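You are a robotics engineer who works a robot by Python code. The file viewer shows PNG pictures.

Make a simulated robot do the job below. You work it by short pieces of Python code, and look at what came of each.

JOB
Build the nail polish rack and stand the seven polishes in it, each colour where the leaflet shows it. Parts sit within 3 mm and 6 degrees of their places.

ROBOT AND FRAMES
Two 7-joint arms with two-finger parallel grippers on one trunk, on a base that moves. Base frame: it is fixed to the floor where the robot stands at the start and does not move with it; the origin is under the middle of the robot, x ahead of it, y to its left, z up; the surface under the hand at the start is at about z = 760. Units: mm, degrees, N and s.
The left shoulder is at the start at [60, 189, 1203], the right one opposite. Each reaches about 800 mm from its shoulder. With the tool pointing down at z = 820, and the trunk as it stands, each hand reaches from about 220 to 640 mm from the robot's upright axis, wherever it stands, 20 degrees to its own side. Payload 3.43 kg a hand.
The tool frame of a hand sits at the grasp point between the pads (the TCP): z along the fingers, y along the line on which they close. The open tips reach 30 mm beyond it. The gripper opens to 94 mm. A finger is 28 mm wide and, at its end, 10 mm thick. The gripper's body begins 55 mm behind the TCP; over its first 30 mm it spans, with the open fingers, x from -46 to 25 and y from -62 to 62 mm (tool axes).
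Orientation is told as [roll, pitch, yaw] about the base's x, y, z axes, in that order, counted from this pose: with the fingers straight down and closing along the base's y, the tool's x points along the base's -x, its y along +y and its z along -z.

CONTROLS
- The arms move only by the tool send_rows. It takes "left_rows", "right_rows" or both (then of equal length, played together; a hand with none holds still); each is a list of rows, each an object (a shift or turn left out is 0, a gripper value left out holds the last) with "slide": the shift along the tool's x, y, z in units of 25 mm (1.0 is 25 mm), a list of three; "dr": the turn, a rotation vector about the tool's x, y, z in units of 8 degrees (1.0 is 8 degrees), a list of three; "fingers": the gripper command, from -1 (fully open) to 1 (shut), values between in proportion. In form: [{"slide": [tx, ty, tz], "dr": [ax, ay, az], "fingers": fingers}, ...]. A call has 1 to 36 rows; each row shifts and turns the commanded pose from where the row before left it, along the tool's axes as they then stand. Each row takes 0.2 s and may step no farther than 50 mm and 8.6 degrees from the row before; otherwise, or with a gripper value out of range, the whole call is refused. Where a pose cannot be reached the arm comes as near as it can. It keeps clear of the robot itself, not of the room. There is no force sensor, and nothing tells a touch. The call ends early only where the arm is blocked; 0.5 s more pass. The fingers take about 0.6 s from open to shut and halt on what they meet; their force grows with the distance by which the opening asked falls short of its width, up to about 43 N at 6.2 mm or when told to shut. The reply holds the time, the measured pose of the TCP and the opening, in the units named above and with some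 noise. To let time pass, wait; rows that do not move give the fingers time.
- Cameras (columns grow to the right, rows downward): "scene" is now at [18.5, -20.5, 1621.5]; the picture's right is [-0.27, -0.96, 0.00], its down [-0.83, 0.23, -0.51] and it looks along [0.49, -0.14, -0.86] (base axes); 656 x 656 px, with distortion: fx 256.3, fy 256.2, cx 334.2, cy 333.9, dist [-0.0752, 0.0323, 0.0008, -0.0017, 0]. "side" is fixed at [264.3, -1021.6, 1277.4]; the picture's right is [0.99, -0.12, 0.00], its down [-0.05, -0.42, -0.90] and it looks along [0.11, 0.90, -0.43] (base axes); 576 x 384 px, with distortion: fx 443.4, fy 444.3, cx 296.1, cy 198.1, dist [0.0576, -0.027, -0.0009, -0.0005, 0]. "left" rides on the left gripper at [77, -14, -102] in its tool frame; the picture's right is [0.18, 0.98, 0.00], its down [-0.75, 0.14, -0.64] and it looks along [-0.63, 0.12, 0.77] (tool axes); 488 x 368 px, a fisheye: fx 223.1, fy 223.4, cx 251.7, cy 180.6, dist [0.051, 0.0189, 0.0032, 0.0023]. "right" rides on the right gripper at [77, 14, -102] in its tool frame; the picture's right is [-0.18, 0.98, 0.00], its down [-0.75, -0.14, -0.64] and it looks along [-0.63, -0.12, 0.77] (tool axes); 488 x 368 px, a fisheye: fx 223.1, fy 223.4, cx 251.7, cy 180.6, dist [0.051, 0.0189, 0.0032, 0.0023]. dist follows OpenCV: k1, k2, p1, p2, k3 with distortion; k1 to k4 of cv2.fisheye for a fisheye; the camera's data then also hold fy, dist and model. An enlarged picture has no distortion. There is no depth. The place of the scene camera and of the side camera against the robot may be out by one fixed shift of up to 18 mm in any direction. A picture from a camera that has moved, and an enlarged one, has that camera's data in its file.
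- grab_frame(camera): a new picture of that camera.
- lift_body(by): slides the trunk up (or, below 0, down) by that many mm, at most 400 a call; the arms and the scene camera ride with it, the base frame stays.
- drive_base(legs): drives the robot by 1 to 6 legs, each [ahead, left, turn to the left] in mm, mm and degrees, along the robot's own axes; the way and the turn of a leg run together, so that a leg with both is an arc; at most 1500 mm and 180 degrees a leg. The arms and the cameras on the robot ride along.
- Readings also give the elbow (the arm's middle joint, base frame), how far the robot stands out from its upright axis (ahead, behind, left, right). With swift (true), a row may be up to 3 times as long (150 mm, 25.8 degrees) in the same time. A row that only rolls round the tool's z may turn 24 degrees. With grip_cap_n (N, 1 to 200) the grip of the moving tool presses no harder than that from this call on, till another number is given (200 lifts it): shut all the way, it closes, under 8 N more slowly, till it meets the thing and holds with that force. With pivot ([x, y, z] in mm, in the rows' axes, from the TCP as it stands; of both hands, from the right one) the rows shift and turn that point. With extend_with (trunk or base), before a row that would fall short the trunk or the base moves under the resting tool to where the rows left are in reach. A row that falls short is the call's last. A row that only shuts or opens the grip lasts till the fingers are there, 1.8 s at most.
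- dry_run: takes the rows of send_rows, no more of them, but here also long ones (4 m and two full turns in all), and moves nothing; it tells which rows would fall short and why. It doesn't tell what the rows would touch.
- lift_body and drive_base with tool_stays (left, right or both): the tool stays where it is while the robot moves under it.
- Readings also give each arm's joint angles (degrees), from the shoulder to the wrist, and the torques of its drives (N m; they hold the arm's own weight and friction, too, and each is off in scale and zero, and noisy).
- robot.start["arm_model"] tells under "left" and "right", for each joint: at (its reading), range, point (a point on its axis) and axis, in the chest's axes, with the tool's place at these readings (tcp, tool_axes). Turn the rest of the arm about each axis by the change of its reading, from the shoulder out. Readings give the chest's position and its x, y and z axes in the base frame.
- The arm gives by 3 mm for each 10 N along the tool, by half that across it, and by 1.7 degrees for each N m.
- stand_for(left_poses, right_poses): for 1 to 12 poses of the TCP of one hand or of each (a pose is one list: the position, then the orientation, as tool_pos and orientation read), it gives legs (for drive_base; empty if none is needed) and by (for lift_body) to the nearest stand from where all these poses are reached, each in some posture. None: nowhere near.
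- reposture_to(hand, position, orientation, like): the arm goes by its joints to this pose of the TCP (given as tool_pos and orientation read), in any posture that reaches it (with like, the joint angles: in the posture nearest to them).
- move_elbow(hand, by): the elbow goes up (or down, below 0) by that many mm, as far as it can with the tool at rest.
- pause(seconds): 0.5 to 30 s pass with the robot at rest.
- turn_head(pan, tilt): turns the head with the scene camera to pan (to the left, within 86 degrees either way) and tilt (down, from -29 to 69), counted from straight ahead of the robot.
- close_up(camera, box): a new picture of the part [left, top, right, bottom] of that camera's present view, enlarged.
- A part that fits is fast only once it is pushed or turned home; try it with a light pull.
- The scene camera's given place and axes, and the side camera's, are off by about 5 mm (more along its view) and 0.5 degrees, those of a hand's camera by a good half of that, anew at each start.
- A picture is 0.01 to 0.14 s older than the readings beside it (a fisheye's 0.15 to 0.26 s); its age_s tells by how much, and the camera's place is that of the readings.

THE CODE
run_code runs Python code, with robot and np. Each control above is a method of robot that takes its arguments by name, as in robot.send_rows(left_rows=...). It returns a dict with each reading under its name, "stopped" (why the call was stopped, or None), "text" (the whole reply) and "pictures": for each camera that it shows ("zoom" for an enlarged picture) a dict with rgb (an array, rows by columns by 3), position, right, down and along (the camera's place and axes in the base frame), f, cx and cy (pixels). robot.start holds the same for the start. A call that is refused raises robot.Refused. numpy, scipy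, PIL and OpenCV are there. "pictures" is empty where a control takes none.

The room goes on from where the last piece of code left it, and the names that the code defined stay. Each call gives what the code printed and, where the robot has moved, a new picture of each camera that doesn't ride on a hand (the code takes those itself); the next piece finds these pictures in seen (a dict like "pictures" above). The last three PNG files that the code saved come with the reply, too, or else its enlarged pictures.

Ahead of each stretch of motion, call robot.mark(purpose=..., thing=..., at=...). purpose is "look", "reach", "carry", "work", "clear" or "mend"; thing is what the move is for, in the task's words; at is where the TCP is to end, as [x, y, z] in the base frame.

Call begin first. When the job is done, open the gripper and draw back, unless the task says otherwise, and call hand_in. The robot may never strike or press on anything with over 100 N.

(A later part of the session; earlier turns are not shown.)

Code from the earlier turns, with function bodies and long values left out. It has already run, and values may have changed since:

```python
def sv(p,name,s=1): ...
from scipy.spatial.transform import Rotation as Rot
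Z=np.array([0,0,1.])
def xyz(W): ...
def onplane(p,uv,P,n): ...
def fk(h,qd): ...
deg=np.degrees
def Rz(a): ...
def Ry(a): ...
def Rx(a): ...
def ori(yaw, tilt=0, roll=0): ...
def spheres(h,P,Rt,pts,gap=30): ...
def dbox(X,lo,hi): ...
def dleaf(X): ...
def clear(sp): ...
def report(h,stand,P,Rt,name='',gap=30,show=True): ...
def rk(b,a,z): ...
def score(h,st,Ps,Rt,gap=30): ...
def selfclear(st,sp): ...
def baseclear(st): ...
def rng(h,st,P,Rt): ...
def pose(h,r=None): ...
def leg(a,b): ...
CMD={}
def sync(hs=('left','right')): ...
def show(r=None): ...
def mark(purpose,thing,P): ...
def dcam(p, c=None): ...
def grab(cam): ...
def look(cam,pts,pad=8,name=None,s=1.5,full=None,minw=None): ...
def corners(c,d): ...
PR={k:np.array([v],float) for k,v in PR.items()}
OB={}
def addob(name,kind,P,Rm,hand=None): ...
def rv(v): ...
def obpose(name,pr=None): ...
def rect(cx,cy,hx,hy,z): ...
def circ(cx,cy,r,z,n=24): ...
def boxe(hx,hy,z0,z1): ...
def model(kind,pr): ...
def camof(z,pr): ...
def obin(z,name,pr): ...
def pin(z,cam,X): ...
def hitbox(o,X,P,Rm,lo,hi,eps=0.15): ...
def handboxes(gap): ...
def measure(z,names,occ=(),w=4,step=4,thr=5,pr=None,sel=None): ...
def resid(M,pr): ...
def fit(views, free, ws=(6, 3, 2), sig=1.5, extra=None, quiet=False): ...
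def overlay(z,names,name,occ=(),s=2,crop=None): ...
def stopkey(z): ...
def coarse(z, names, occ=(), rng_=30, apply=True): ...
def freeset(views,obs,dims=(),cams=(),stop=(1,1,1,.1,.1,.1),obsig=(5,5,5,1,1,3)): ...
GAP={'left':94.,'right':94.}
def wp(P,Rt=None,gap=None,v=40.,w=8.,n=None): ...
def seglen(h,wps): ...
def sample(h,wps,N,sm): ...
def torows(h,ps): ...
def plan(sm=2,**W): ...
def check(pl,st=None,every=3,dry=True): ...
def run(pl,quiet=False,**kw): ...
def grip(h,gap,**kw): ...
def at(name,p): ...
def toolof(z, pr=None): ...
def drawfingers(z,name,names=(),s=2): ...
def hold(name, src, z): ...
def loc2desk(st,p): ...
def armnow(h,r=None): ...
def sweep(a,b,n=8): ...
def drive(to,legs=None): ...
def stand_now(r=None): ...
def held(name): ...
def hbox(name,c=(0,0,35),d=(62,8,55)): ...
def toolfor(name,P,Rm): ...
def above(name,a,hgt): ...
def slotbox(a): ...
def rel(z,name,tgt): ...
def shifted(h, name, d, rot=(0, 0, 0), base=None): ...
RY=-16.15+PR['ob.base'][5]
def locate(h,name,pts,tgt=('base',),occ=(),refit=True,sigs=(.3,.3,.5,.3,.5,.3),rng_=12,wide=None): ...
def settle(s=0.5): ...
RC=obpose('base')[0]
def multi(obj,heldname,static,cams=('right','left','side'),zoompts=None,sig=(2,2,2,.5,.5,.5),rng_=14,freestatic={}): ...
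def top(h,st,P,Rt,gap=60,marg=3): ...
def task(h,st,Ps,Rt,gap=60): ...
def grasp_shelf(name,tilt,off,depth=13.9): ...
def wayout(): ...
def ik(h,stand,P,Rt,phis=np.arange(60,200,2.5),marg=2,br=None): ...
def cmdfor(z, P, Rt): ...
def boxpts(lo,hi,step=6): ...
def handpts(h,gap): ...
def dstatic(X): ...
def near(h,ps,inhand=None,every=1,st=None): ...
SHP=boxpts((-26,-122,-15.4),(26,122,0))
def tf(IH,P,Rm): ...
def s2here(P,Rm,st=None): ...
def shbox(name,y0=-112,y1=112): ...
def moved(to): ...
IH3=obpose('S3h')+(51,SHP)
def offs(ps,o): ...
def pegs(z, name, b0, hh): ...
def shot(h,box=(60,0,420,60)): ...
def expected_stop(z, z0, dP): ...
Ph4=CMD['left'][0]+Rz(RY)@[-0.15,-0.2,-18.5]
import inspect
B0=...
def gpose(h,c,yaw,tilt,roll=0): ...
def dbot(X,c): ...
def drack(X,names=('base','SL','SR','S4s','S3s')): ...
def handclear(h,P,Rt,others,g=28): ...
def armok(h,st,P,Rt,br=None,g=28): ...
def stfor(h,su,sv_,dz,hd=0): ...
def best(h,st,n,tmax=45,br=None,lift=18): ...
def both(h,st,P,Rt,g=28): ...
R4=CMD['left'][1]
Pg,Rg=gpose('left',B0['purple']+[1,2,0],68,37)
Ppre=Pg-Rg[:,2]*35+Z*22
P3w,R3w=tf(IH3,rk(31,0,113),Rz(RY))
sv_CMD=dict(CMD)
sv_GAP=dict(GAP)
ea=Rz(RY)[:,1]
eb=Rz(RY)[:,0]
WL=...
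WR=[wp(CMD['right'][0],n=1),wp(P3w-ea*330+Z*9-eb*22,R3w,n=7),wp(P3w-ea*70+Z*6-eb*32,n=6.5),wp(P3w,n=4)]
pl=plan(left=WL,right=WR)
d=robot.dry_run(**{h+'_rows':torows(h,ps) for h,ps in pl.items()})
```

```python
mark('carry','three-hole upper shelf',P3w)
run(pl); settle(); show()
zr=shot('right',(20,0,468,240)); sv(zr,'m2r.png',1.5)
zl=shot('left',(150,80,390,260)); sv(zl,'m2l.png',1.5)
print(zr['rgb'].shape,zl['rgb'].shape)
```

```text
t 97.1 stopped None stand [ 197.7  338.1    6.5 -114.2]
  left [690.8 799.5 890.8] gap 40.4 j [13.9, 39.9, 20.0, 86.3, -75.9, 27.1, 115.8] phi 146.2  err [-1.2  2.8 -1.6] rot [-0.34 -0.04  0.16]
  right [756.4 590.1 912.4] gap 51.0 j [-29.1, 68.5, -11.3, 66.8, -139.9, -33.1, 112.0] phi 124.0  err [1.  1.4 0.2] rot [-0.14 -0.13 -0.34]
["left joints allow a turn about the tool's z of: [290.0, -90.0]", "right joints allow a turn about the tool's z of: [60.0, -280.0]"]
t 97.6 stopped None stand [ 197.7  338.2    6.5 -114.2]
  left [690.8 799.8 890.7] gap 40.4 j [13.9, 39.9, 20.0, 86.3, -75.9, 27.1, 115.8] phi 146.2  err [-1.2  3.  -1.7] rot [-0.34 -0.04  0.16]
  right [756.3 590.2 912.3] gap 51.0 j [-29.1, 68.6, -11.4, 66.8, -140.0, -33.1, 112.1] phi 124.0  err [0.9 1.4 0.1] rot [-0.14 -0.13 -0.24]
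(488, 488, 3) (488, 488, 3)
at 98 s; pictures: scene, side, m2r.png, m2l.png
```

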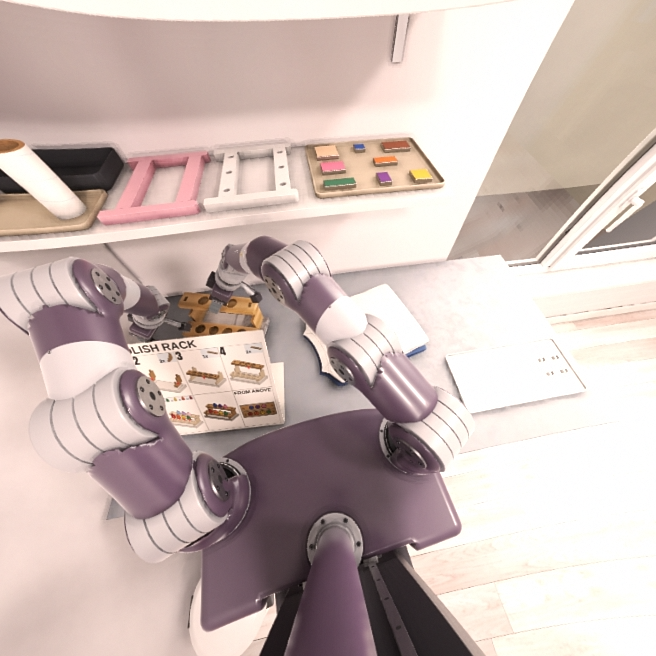

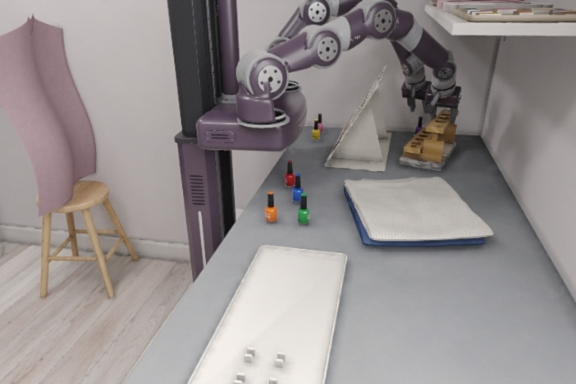

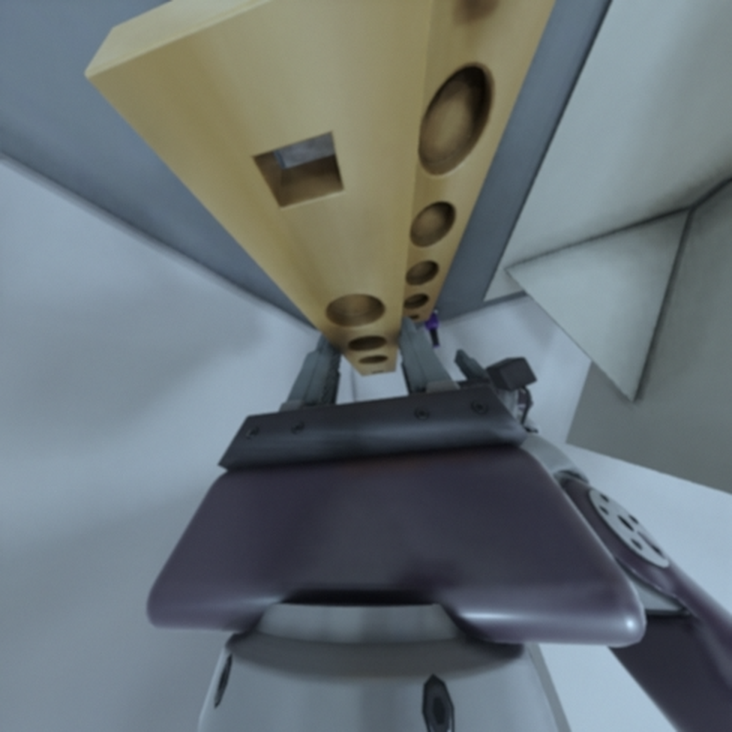

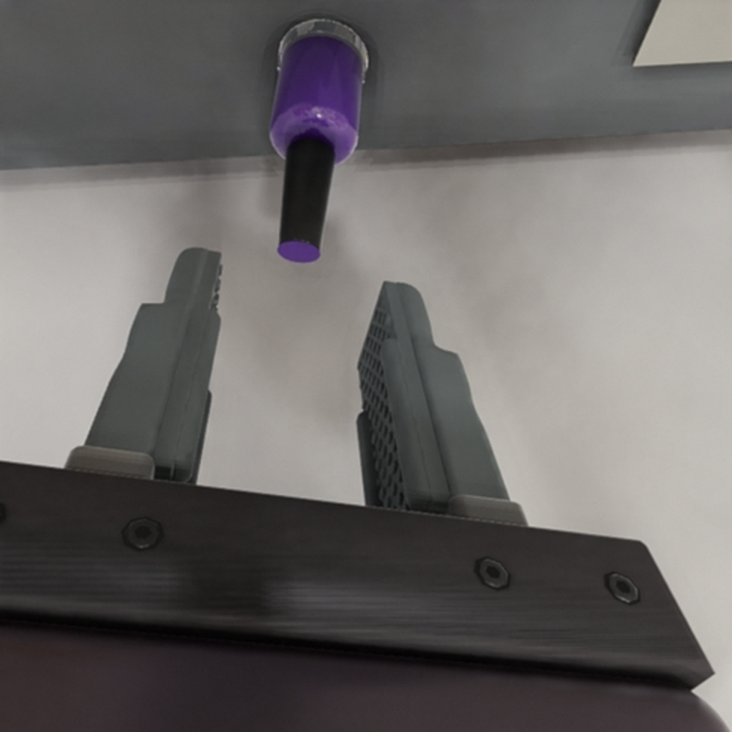

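```python
fl=grab('left'); sv(fl,'m2lf.png',2)
pts=np.array([rk(b,a,z) for b in(-65,65) for a in (-125,125) for z in (-20,115)])
zs=look('side',pts,pad=4,name='m2side.png',s=1.6)
zc=look('scene',pts,pad=4,name='m2scene.png',s=1.4)
```

```text
at 98 s; pictures: m2lf.png, m2side.png, m2scene.png
```

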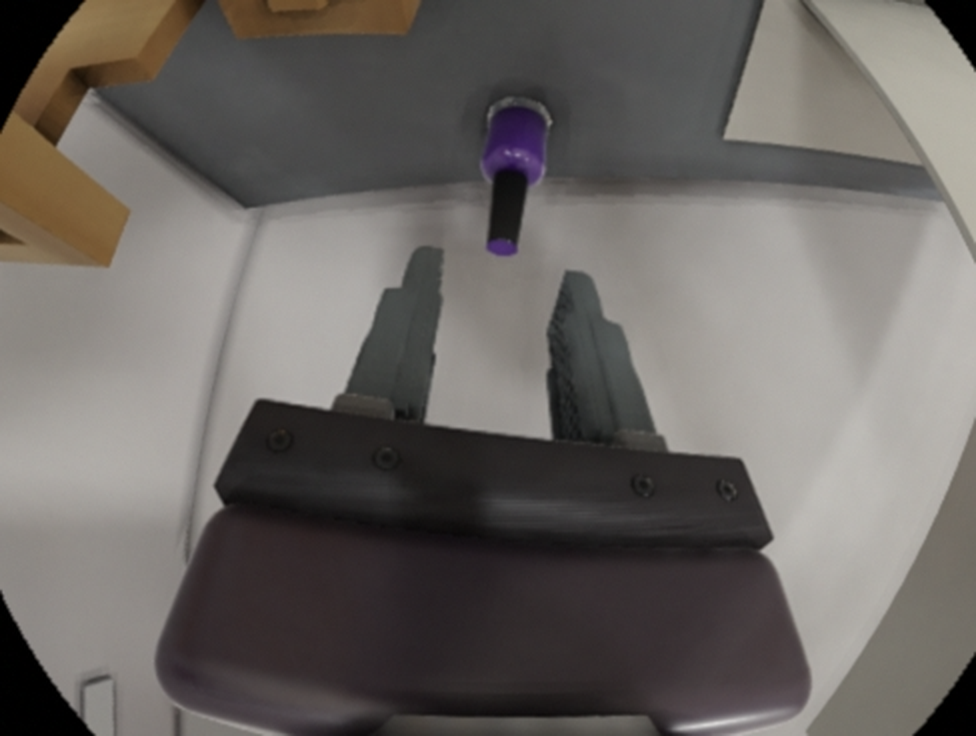

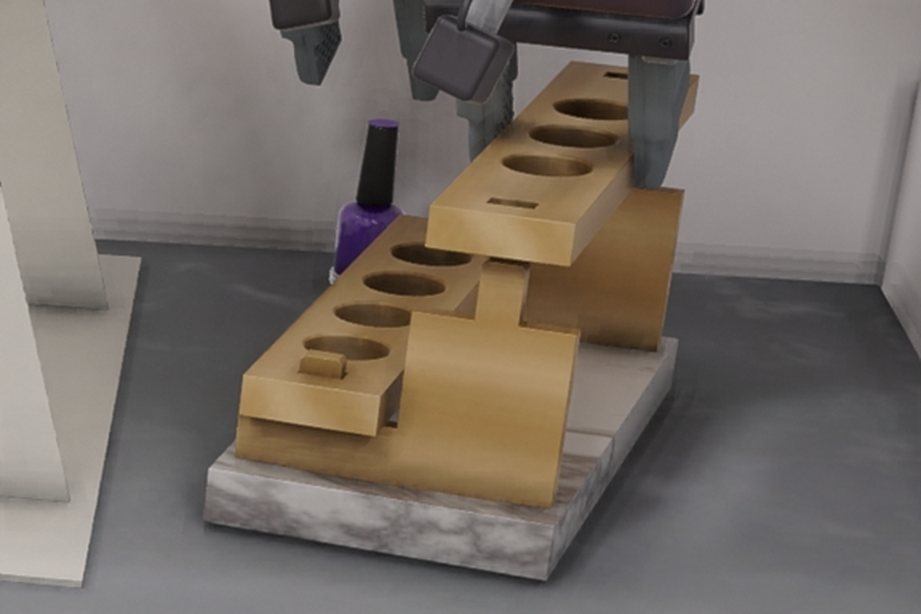

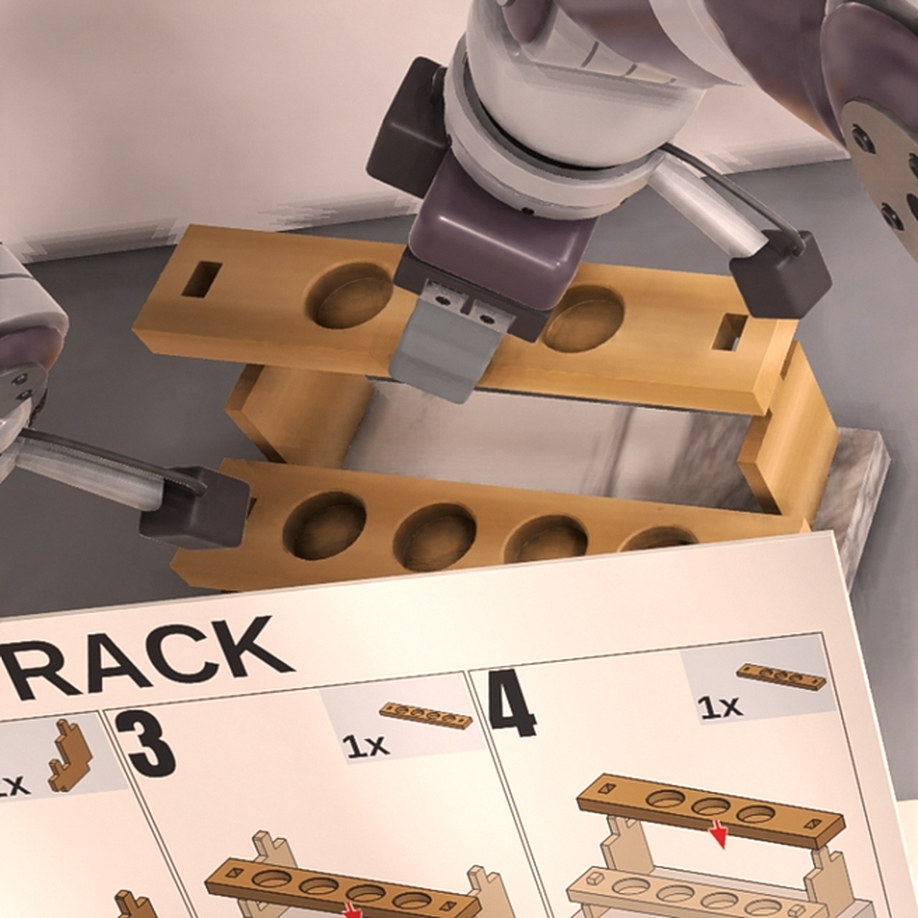

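```python
zl2=shot('left',(0,0,130,130)); sv(zl2,'m2l2.png',1.5)
zr2=shot('right',(240,0,400,160)); sv(zr2,'m2r2.png',1.5)
zr3=shot('right',(130,0,290,140)); sv(zr3,'m2r3.png',1.5)
P_,R_=obin(zr,'S3h',PR); addob('S3w','s3',P_,R_)
print(Rz(RY).T@(P_-RC))
```

```text
[ 32.27  -0.75 112.74]
at 98 s; pictures: m2l2.png, m2r2.png, m2r3.png
```

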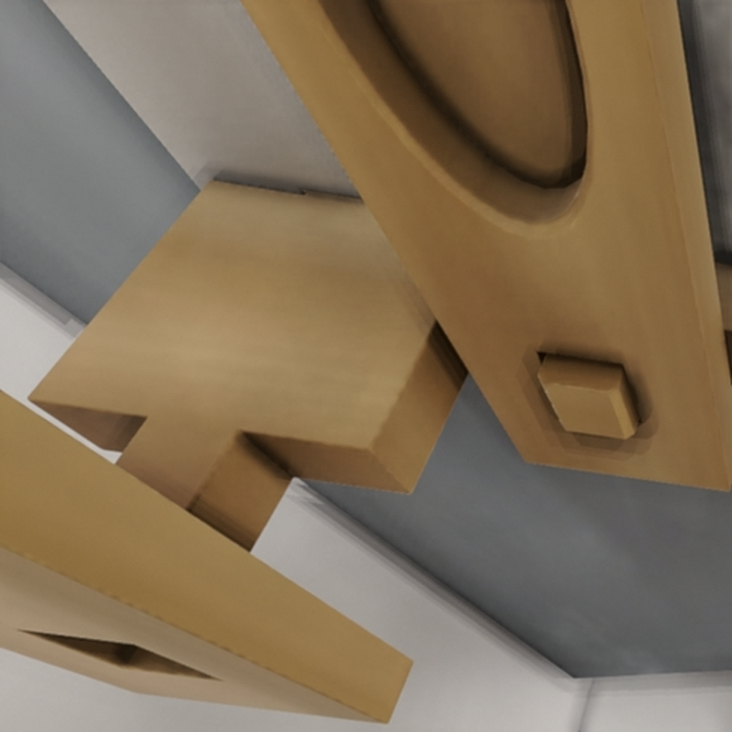

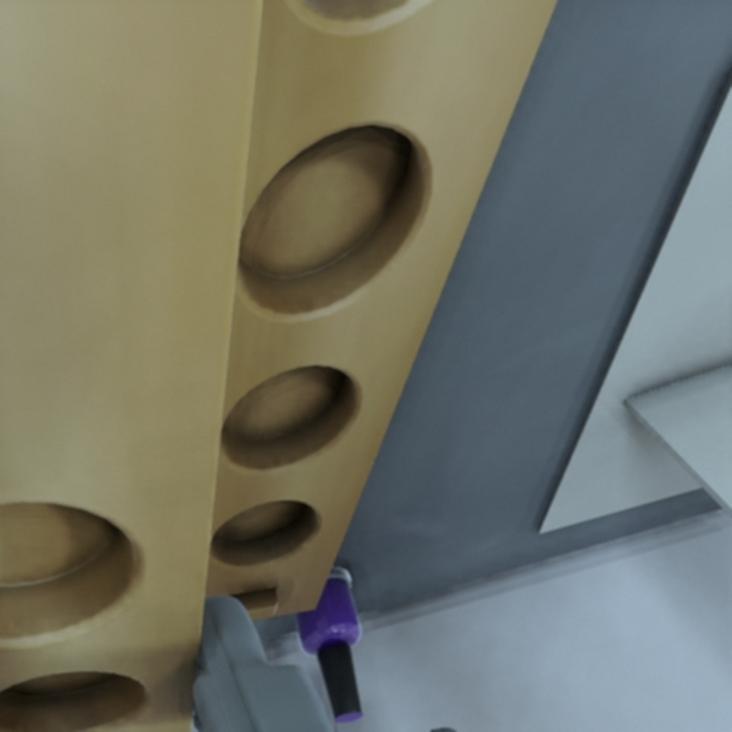

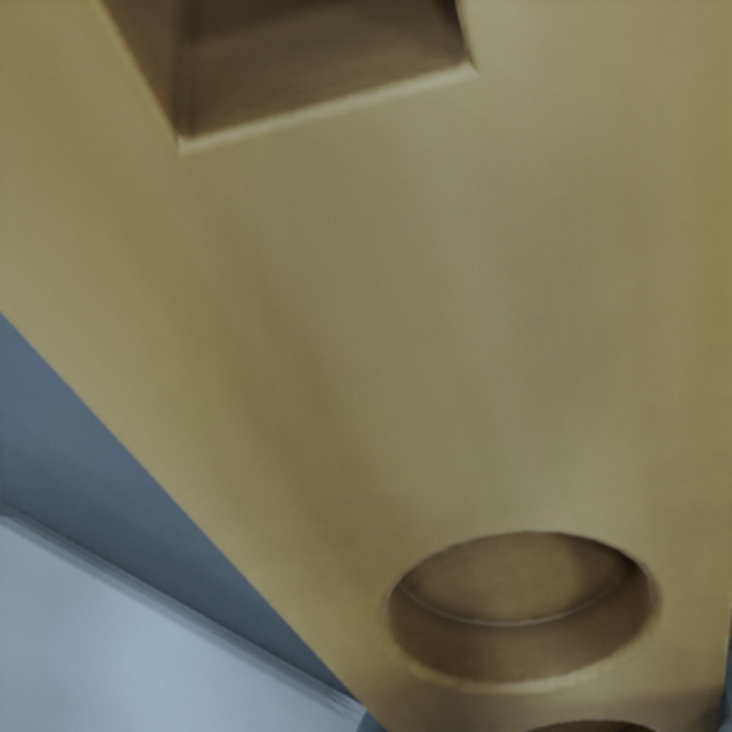

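```python
ALL=['base','SL','SR','S4s','S3w']
for z in (zs,zc,zl2,zr,zr2): stopkey(z)
overlay(zs,ALL,'o1.png',s=1.5); overlay(zl2,ALL,'o2.png',s=1.5); overlay(zr,ALL,'o3.png',s=1.5)
```

```text
at 98 s; pictures: o1.png, o2.png, o3.png
```

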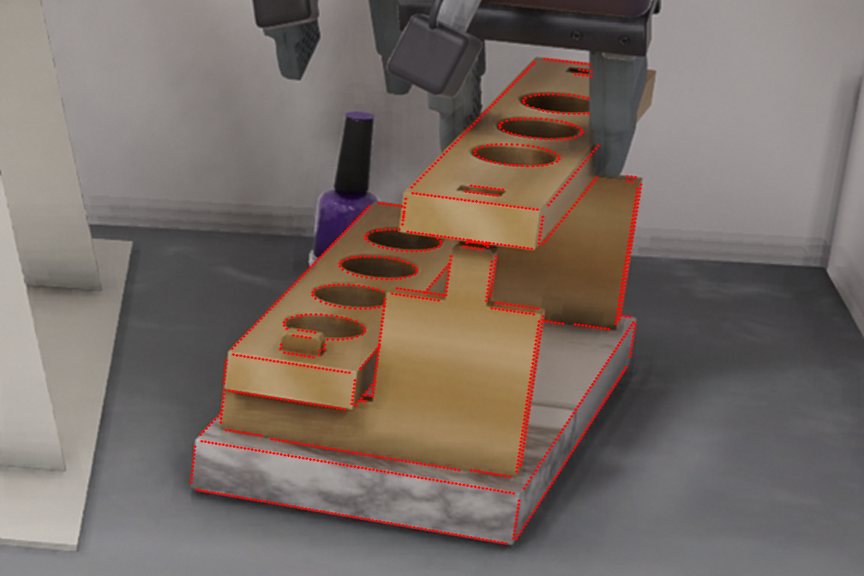

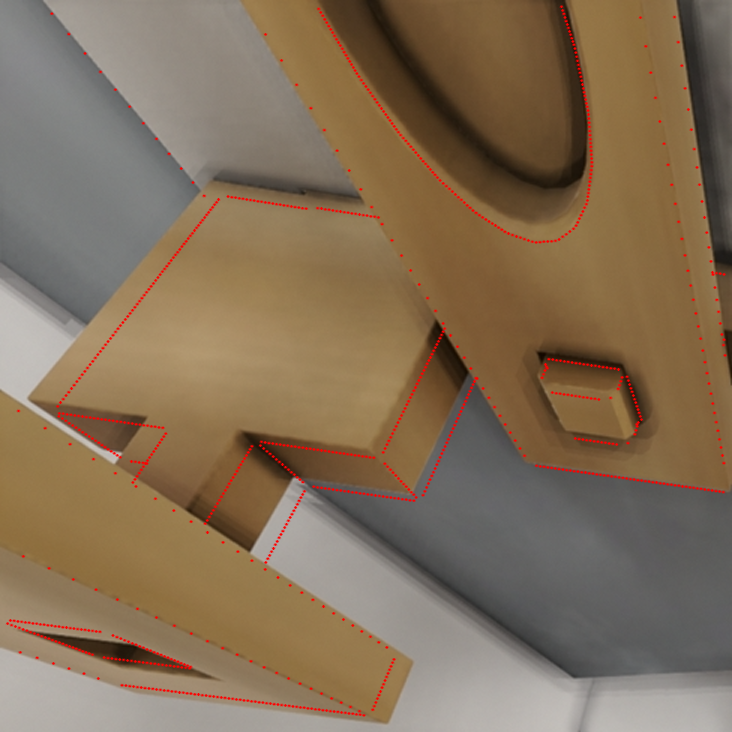

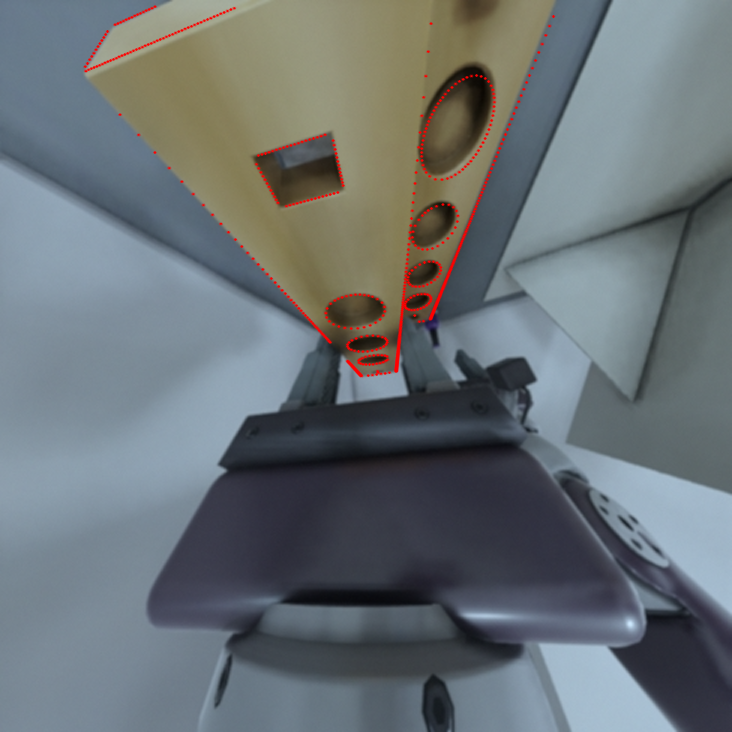

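```python
S6=lambda a,b:[a]*3+[b]*3
ST4=['base','SL','SR','S4s']
fit([(zl2,['SL','S4s'],['S3w','base'])],{stopkey(zl2):(S6(4,.5),0)},ws=(16,10,5,3))
fit([(zr,['S4s'],['S3w'])],{stopkey(zr):(S6(3,.3),0)},ws=(8,5,3))
fit([(zr2,['S4s'],['S3w'])],{stopkey(zr):(S6(3,.3),0)},ws=(8,5,3))
print(coarse(zc,ST4,['S3w'],rng_=12))
zc['mask']=[[(0,440),(600,378),(656,656),(0,656)]]
fit([(zc,ST4,['S3w'])],{stopkey(zc):(S6(5,.3),None)},ws=(5,3,2))
fit([(zs,ST4,['S3w'])],{stopkey(zs):(S6(5,.3),None)},ws=(4,3,2))
print({z['cam']:PR[stopkey(z)] for z in (zl2,zr,zc,zs)})
# shelf as fixed in the right hand, under the corrected camera
P_,R_=obin(zr,'S3h',PR); addob('S3w','s3',P_,R_); print(Rz(RY).T@(P_-RC))
overlay(zc,ALL,'o1.png',s=1.4); overlay(zl2,ALL,'o2.png',s=1.5); overlay(zr2,ALL,'o3.png',s=1.5)
```

```text
med res [('le', 'SL', 252, 0.26), ('le', 'S4s', 196, 0.83)]
med res [('ri', 'S4s', 221, 0.2)]
med res [('ri', 'S4s', 301, 0.35)]
((np.float64(89.30862227360007), 0, 0), array([0., 0., 0.]))
med res [('sc', 'base', 113, 0.28), ('sc', 'SL', 47, 0.56), ('sc', 'SR', 63, 0.2), ('sc', 'S4s', 213, 0.46)]
med res [('si', 'base', 225, 0.43), ('si', 'SL', 47, 0.75), ('si', 'SR', 128, 0.22), ('si', 'S4s', 189, 0.38)]
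{'left': array([ 1.57,  2.36, -1.27, -0.34, -0.06,  0.13]), 'right': array([-2.24,  3.61, -1.22,  0.01, -0.33,  0.  ]), 'scene': array([-1.44, -0.16, -2.03,  0.12, -0.11, -0.13]), 'side': array([ 0.14,  1.43, -1.65,  0.02, -0.13,  0.05])}
[ 29.42   2.2  111.85]
at 98 s; pictures: o1.png, o2.png, o3.png
```

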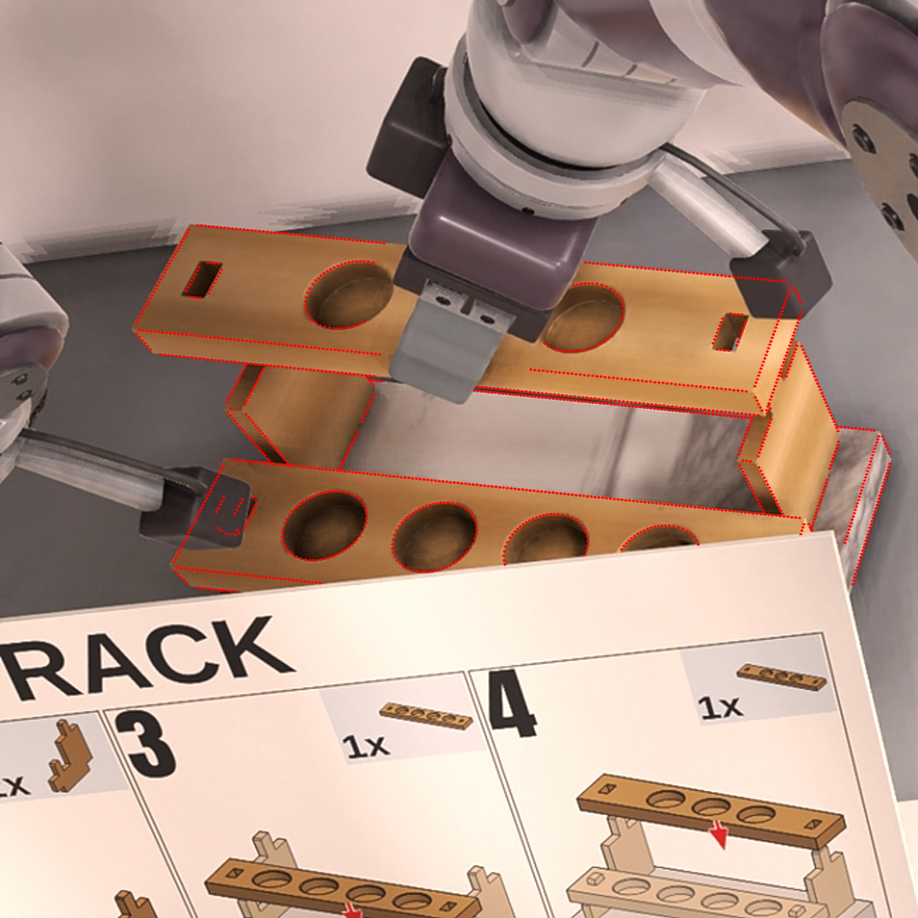

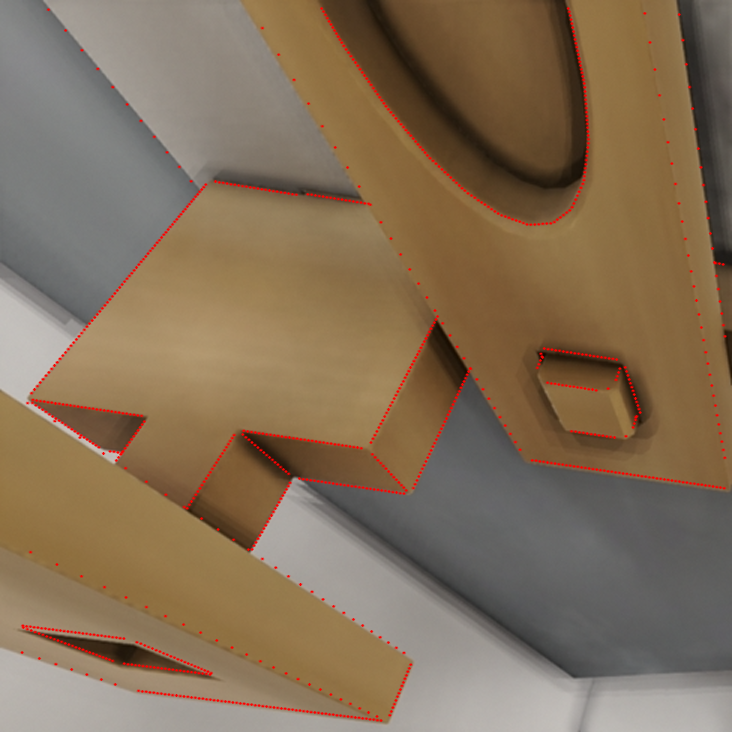

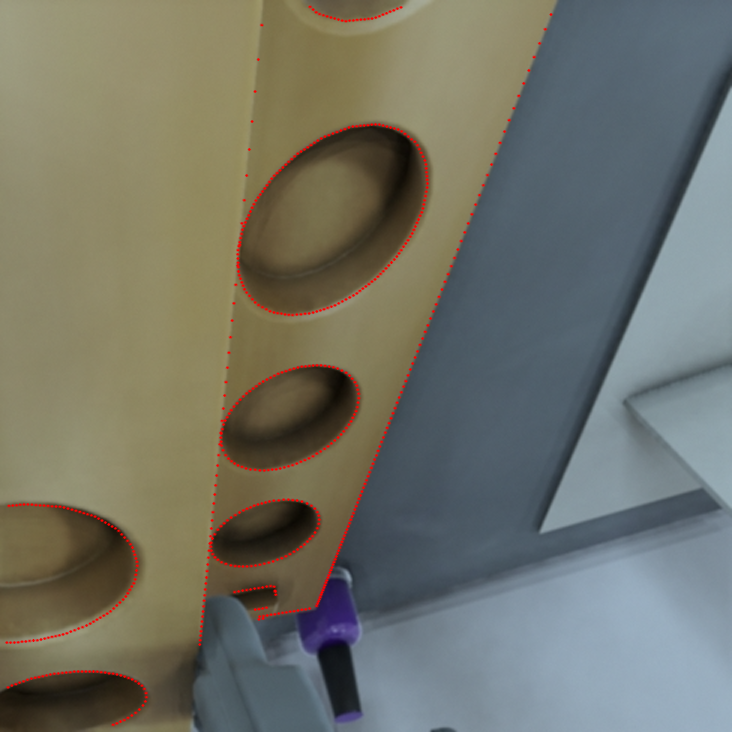

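```python
zc['mask']=[[(0,440),(600,378),(656,656),(0,656)],[(90,325),(185,325),(185,395),(90,395)],[(515,160),(600,160),(600,232),(515,232)]]
V=[(zl2,['SL','S4s','S3w'],['base']),(zr,['S4s','S3w']),(zr2,['S4s','S3w']),(zc,ALL),(zs,ALL)]
fr={stopkey(z):(S6(4,.4),None) for z in (zl2,zr,zc,zs)}
fr.update({'ob.S3w':(S6(3,1),None),'ob.S4s':(S6(.7,.3),None),'ob.SL':([.4,.4,.2,.4,.2,.2],None),'ob.SR':([.4,.4,.2,.4,.2,.2],None)})
M=fit(V,fr,ws=(4,3,2))
print('S3',rel(zr,'S3w','base')); print('S4',rel(zr,'S4s','base')); print('SL',rel(zr,'SL','base'),'SR',rel(zr,'SR','base'))
pegs(zr,'S3w',30.95,67.4); pegs(zr,'S4s',-30.95,21.5)
print('S3h',rel(zr,'S3h','base'))
```

```text
ob.S3w [759.16 600.48 893.53   0.17  -0.07   0.04] +- [0.24 0.26 0.17 0.08 0.17 0.08]
ob.S4s [700.49 615.04 819.63   0.07  -0.09  -0.05] +- [0.16 0.24 0.17 0.08 0.16 0.08]
ob.SL [759.49 707.13 782.35  -0.23   0.11  -0.06] +- [0.22 0.25 0.17 0.14 0.14 0.13]
ob.SR [700.63 505.79 782.44  -0.16  -0.08   0.03] +- [0.2  0.24 0.15 0.24 0.15 0.16]
med res [('le', 'SL', 250, 0.19), ('le', 'S4s', 159, 0.34), ('le', 'S3w', 160, 0.26), ('ri', 'S4s', 222, 0.32), ('ri', 'S3w', 244, 0.39), ('ri', 'S4s', 294, 0.35), ('ri', 'S3w', 98, 0.3), ('sc', 'base', 110, 0.19), ('sc', 'SL', 44, 0.25), ('sc', 'SR', 64, 0.19), ('sc', 'S4s', 199, 0.28), ('sc', 'S3w', 337, 0.19), ('si', 'base', 225, 0.41), ('si', 'SL', 48, 0.6), ('si', 'SR', 128, 0.19), ('si', 'S4s', 185, 0.23), ('si', 'S3w', 189, 0.27)]
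S3 (array([ 29.93,   2.29, 111.69]), array([-0.  , -0.46, -0.24]))
S4 (array([-30.47,  -0.19,  37.79]), array([ 0.07, -0.07, -0.05]))
SL (array([  0.4 , 104.72,   0.47]), array([-0.28,  0.04, -0.06])) SR (array([   0.25, -105.05,    0.64]), array([-0.16, -0.13,  0.03]))
SL mortise - peg [-0.91  2.16  5.55]
SR mortise - peg [-1.39  2.08  5.28]
SL mortise - peg [  0.15  -0.14 -22.37]
SR mortise - peg [  0.27  -0.22 -22.71]
S3h (array([ 30.06,   2.23, 111.8 ]), array([-0.17, -0.22, -0.28]))
at 98 s; pictures: none, as the robot has not moved
```

```python
zb=shot('left',(215,42,301,134)); sv(zb,'b1.png',2)
zb2=look('right',np.array([B0['purple']+[x,y,z] for x in(-25,25) for y in (-25,25) for z in (-5,85)]),pad=2,name='b2.png',s=1.2)
zb3=look('side',np.array([B0['purple']+[x,y,z] for x in(-25,25) for y in (-25,25) for z in (-5,85)]),pad=20,name='b3.png',s=1.2)
```

```text
at 98 s; pictures: b1.png, b2.png, b3.png
```

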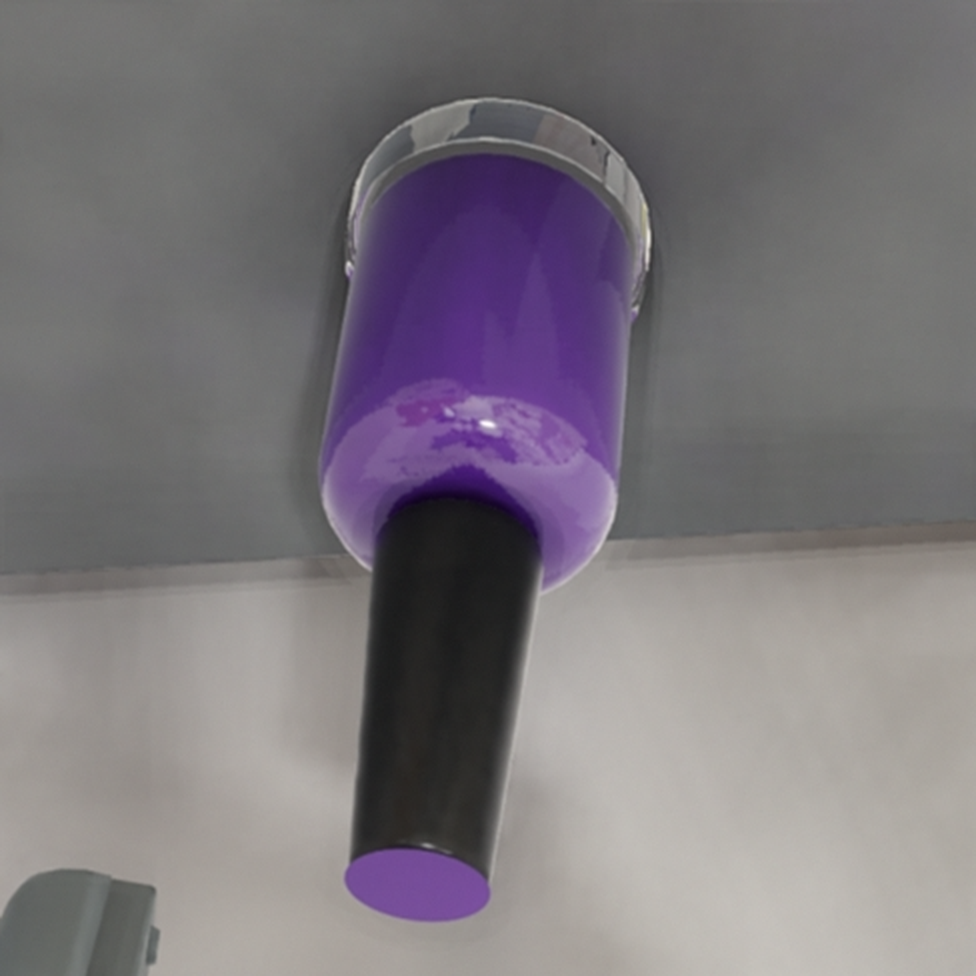

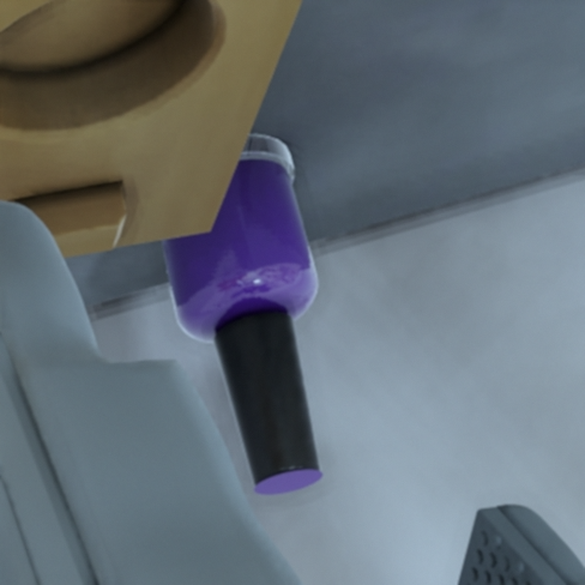

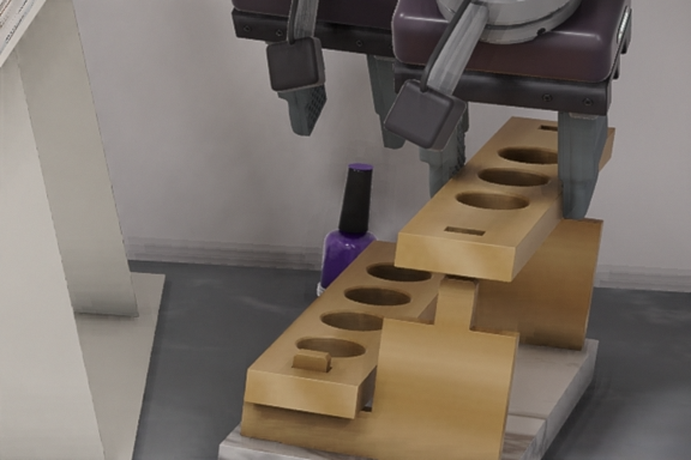

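```python
for k,v in dict(bR=15.,bF=16.,bFh=6.5,bH=75.5,bc1=8.,bc2=6.9).items(): PR[k]=np.array([v])
_model0=model if '_model0' not in globals() else _model0
VIEW={'c':np.array([100.,0,100])}
def bottle_edges(pr,c):
    g=lambda k:pr[k][0]; D=np.hypot(c[0],c[1]); a0=np.arctan2(c[1],c[0]); E=[]
    pt=lambda r,a,z:(r*np.cos(a0+a),r*np.sin(a0+a),z)
    def sil(r1,z1,r2,z2):
        al=np.arccos(np.clip((r1+(r2-r1)/(z2-z1)*(c[2]-z1))/D,-1,1))
        return [(pt(r1,s*al,z1),pt(r2,s*al,z2)) for s in (1,-1)]
    def arc(r,z,a,b,n): t=np.radians(np.linspace(a,b,n+1)); return [(pt(r,p,z),pt(r,q_,z)) for p,q_ in zip(t,t[1:])]
    rc=lambda z:g('bc1')+(g('bc2')-g('bc1'))*(z-39)/(g('bH')-39)
    E+=sil(rc(43),43,rc(74),74)            # 0,1 cap sides
    E+=sil(g('bR'),11,g('bR'),31)          # 2,3 body sides
    E+=arc(g('bF'),0,-80,80,16)            # 4..19 foot's lower edge
    E+=arc(g('bR'),g('bFh'),-55,55,11)     # 20..30 colour's lower edge
    E+=arc(g('bc2'),g('bH'),-180,180,24)   # 31..54 top disc
    E+=sil(g('bF'),1,g('bF'),5.5)          # 55,56 foot sides
    return E
def model(kind,pr):
    if kind!='bot': return _model0(kind,pr)
    return np.array(bottle_edges(pr,VIEW['c']),float),np.array([((-10.5,-10.5,.5),(10.5,10.5,37)),((-4.8,-4.8,37),(4.8,4.8,74.5))],float)
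src=inspect.getsource(measure).replace("P,Rm=obin(z,n,pr); E=model(OB[n]['kind'],pr)[0]@Rm.T+P","P,Rm=obin(z,n,pr); VIEW['c']=Rm.T@(cam[0]-P); E=model(OB[n]['kind'],pr)[0]@Rm.T+P").replace("short=len(E)>40 and OB[n]['kind']!='side' and i>=20","short=OB[n]['kind']=='bot' or (len(E)>40 and OB[n]['kind']!='side' and i>=20)")
SRC_measure=src; exec(src)
def resid(M,pr):
    md={}; cams={}; r=[]
    for m in M:
        k=OB[m['n']]['kind']; z=m['z']
        if id(z) not in cams: cams[id(z)]=camof(z,pr)
        P,Rm=obin(z,m['n'],pr)
        if k=='bot': VIEW['c']=Rm.T@(cams[id(z)][0]-P); E=model(k,pr)[0]
        else:
            if k not in md: md[k]=model(k,pr)[0]
            E=md[k]
        X=(E[m['I'],0]*(1-m['T'][:,None])+E[m['I'],1]*m['T'][:,None])@Rm.T+P
        r.append(((pin(z,cams[id(z)],X)[0]-m['m'])*m['nrm']).sum(1))
    return r
def rayof(z,px):
    P,Rr=camof(z,PR); d=Rr@np.array([(px[0]-z['cx'])/z['f'],(px[1]-z['cy'])/z['f'],1]); return P,d/np.linalg.norm(d)
def tri2(L):
    A=sum(np.eye(3)-np.outer(d,d) for P,d in L); return np.linalg.solve(A,sum((np.eye(3)-np.outer(d,d))@P for P,d in L))
tp=tri2([rayof(zb,(417/2,885/2)),rayof(zb2,(288/1.2,481/1.2)),rayof(zb3,(361/1.2,167/1.2))]); print(tp)
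addob('purple','bot',tp-Z*75.5,np.eye(3))
overlay(zb,['purple'],'o1.png',s=2); overlay(zb2,['purple'],'o2.png',occ=['S4s','S3w'],s=1.2)
```

```text
[705.63 837.14 833.81]
at 98 s; pictures: o1.png, o2.png
```

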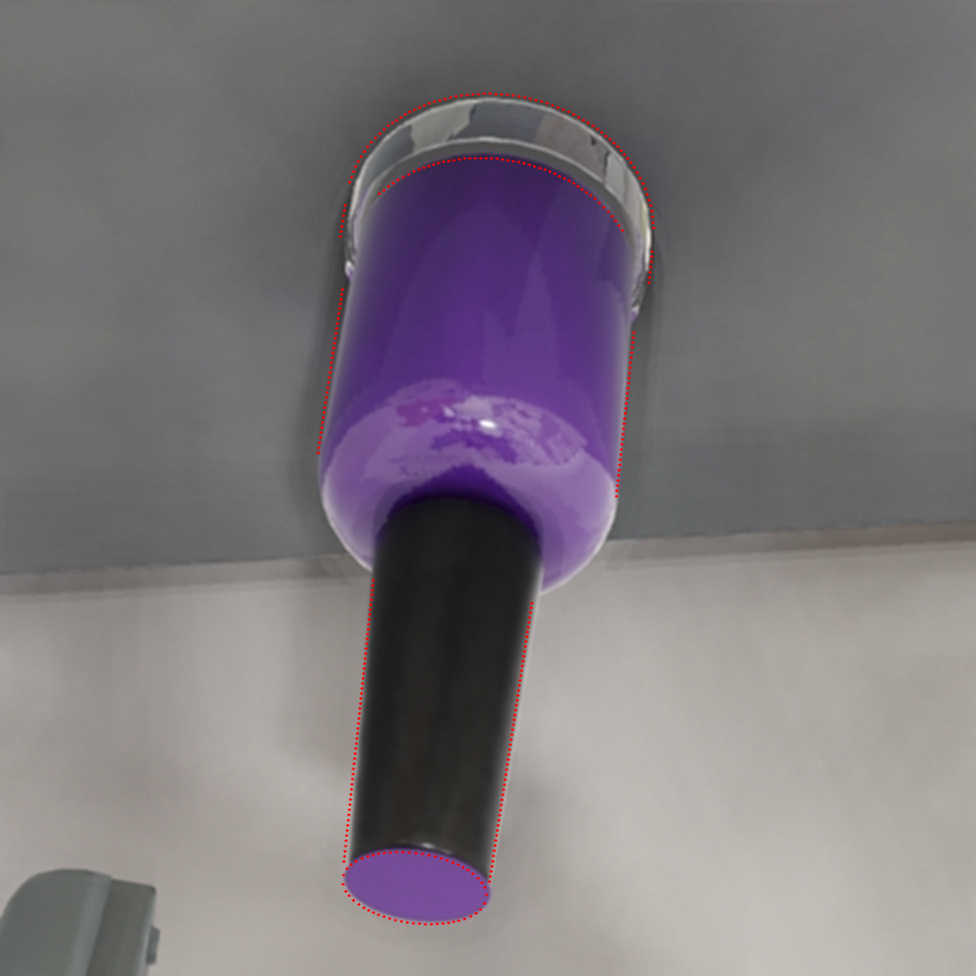

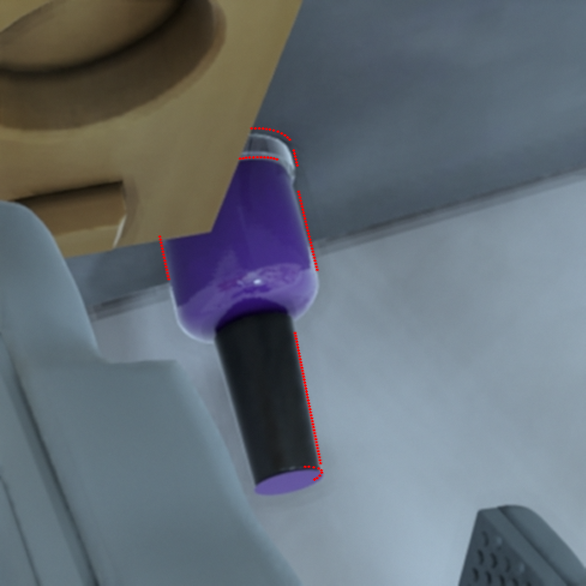

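```python
P,d=rayof(zb,(417/2,885/2)); t=(760.6+74.5-P[2])/d[2]; addob('purple','bot',P+t*d-Z*74.5,np.eye(3)); print(PR['ob.purple'])
PR['bH'][0]=74.5
BD=['bR','bF','bFh','bH','bc1','bc2']
zb2n={k:v for k,v in zb2.items()}; zb2n['tools']={}; zb2n['mask']=[[(0,160),(40,160),(130,280),(270,488),(0,488)],[(0,0),(255,0),(180,200),(0,225)]]
fr={'ob.purple':([5,5,.3,.15,.15,1e-6],None)}; fr.update({k:([1.5],None) for k in BD})
fr.update({stopkey(z):(S6(.3,.05),None) for z in (zb,zb2,zb3)})
M=fit([(zb,['purple']),(zb2n,['purple']),(zb3,['purple'],['S4s'])],fr,ws=(6,4,2))
overlay(zb,['purple'],'o1.png',s=2); overlay(zb2n,['purple'],'o2.png',s=1.2)
```

```text
[704.44 834.15 760.6    0.     0.     0.  ]
ob.purple [705.18 834.99 760.55   0.02  -0.02   0.  ] +- [0.29 0.55 0.28 0.14 0.07 0.  ]
bR [14.59] +- [0.07]
bF [15.27] +- [0.11]
bFh [4.35] +- [0.18]
bH [74.46] +- [0.21]
bc1 [7.97] +- [0.08]
bc2 [6.43] +- [0.06]
med res [('le', 'purple', 221, 0.3), ('ri', 'purple', 114, 0.32), ('si', 'purple', 51, 0.27)]
at 98 s; pictures: o1.png, o2.png
```

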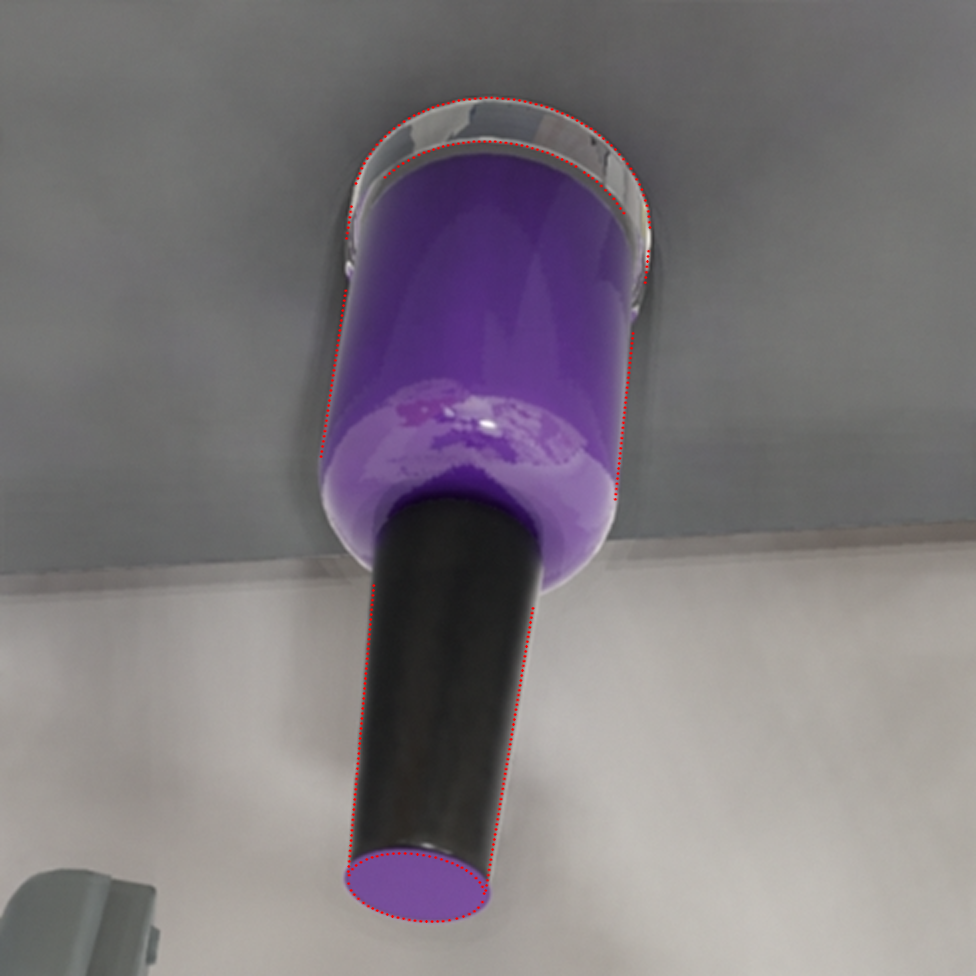

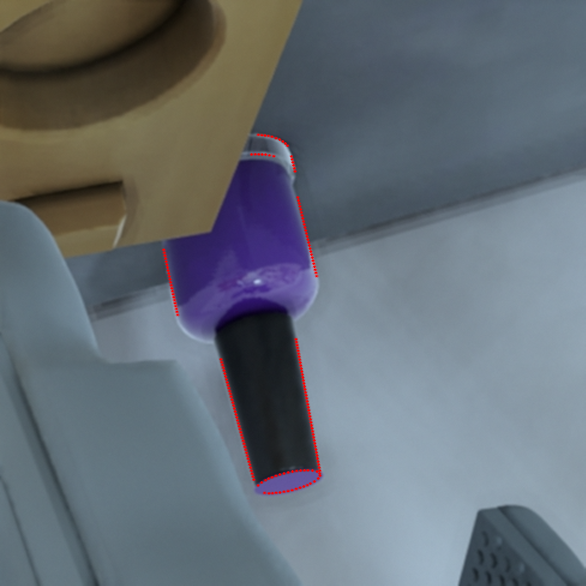

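```python
zw=shot('left',(120,40,400,150)); sv(zw,'w1.png',2)
im=zw['rgb'].astype(float).mean(2)
for x in (120,200,330,400):
    print(x,np.round(im[225:275:2,x-3:x+4].mean(1)).astype(int))
```

```text
120 [ 81  81  81  81  80  80  80  80  80  81  81  81  80  80  80  79  79  78  78  77  90 112 115 117 123]
200 [ 75  75  75  76  77  78  79  80  80  80  79  79  78  78  77  77  75  73  93 102 107 107 106 117 126]
330 [ 94  94  94  94  93  91  89  88  86  84  83  81  82  81  71  70  70  76  82  98 121 129 141 140 141]
400 [103 102 102 100  98  97  93  93  93  92  92  89  84  91  98 108 116 130 148 151 161 162 162 163 164]
at 98 s; pictures: w1.png
```

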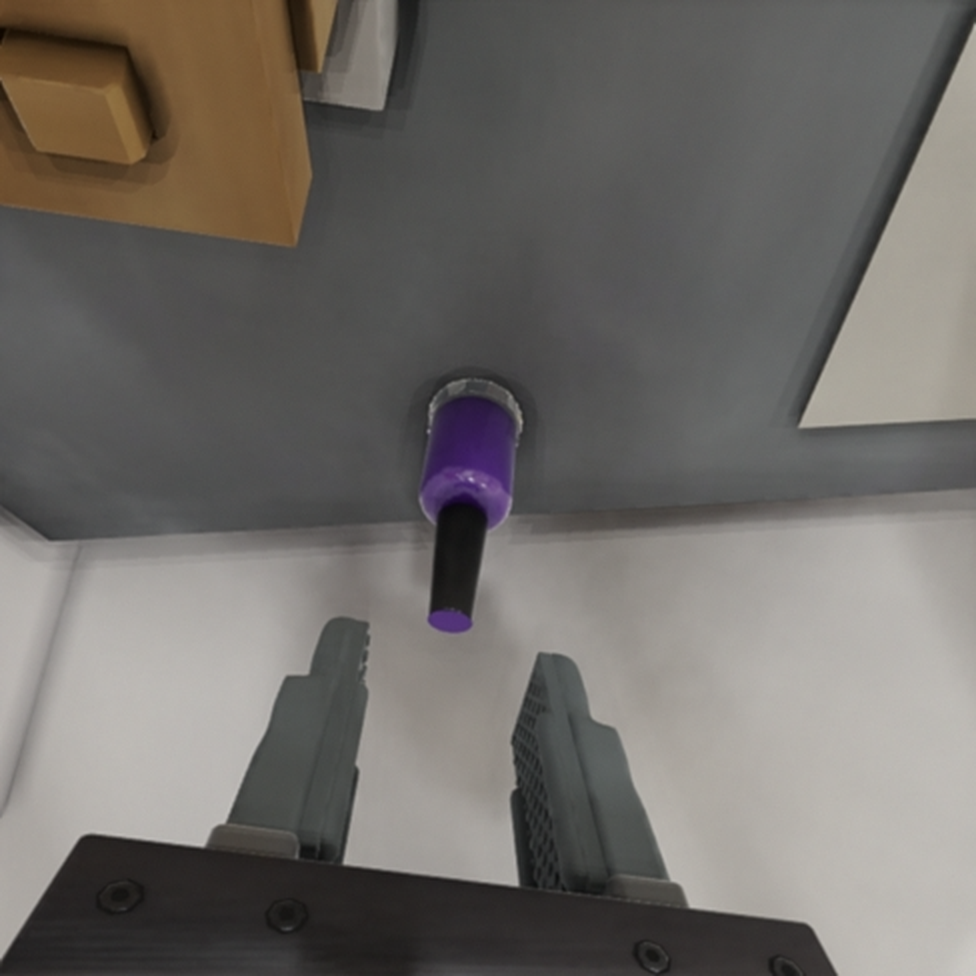

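```python
def onplane(z,px,zz):
    P,d=rayof(z,px); return P+d*(zz-P[2])/d[2]
for px in ((25,270),(120,265),(200,261),(330,254),(400,250),(487,245),(400,214),(487,209),(487,12)): print(px,onplane(zw,px,760.6))
print(toolof(zw)[0]-CMD['left'][0], deg(Rot.from_matrix(toolof(zw)[1]@CMD['left'][1].T).as_rotvec()))
```

```text
(25, 270) [931.8  883.97 760.6 ]
(120, 265) [824.14 883.96 760.6 ]
(200, 261) [747.23 884.22 760.6 ]
(330, 254) [642.38 884.   760.6 ]
(400, 250) [594.34 883.64 760.6 ]
(487, 245) [541.28 883.23 760.6 ]
(400, 214) [603.83 849.93 760.6 ]
(487, 209) [556.95 851.38 760.6 ]
(487, 12) [601.28 761.31 760.6 ]
[ 0.97  1.57 -5.41] [-0.63  0.02  0.32]
at 98 s; pictures: none, as the robot has not moved
```

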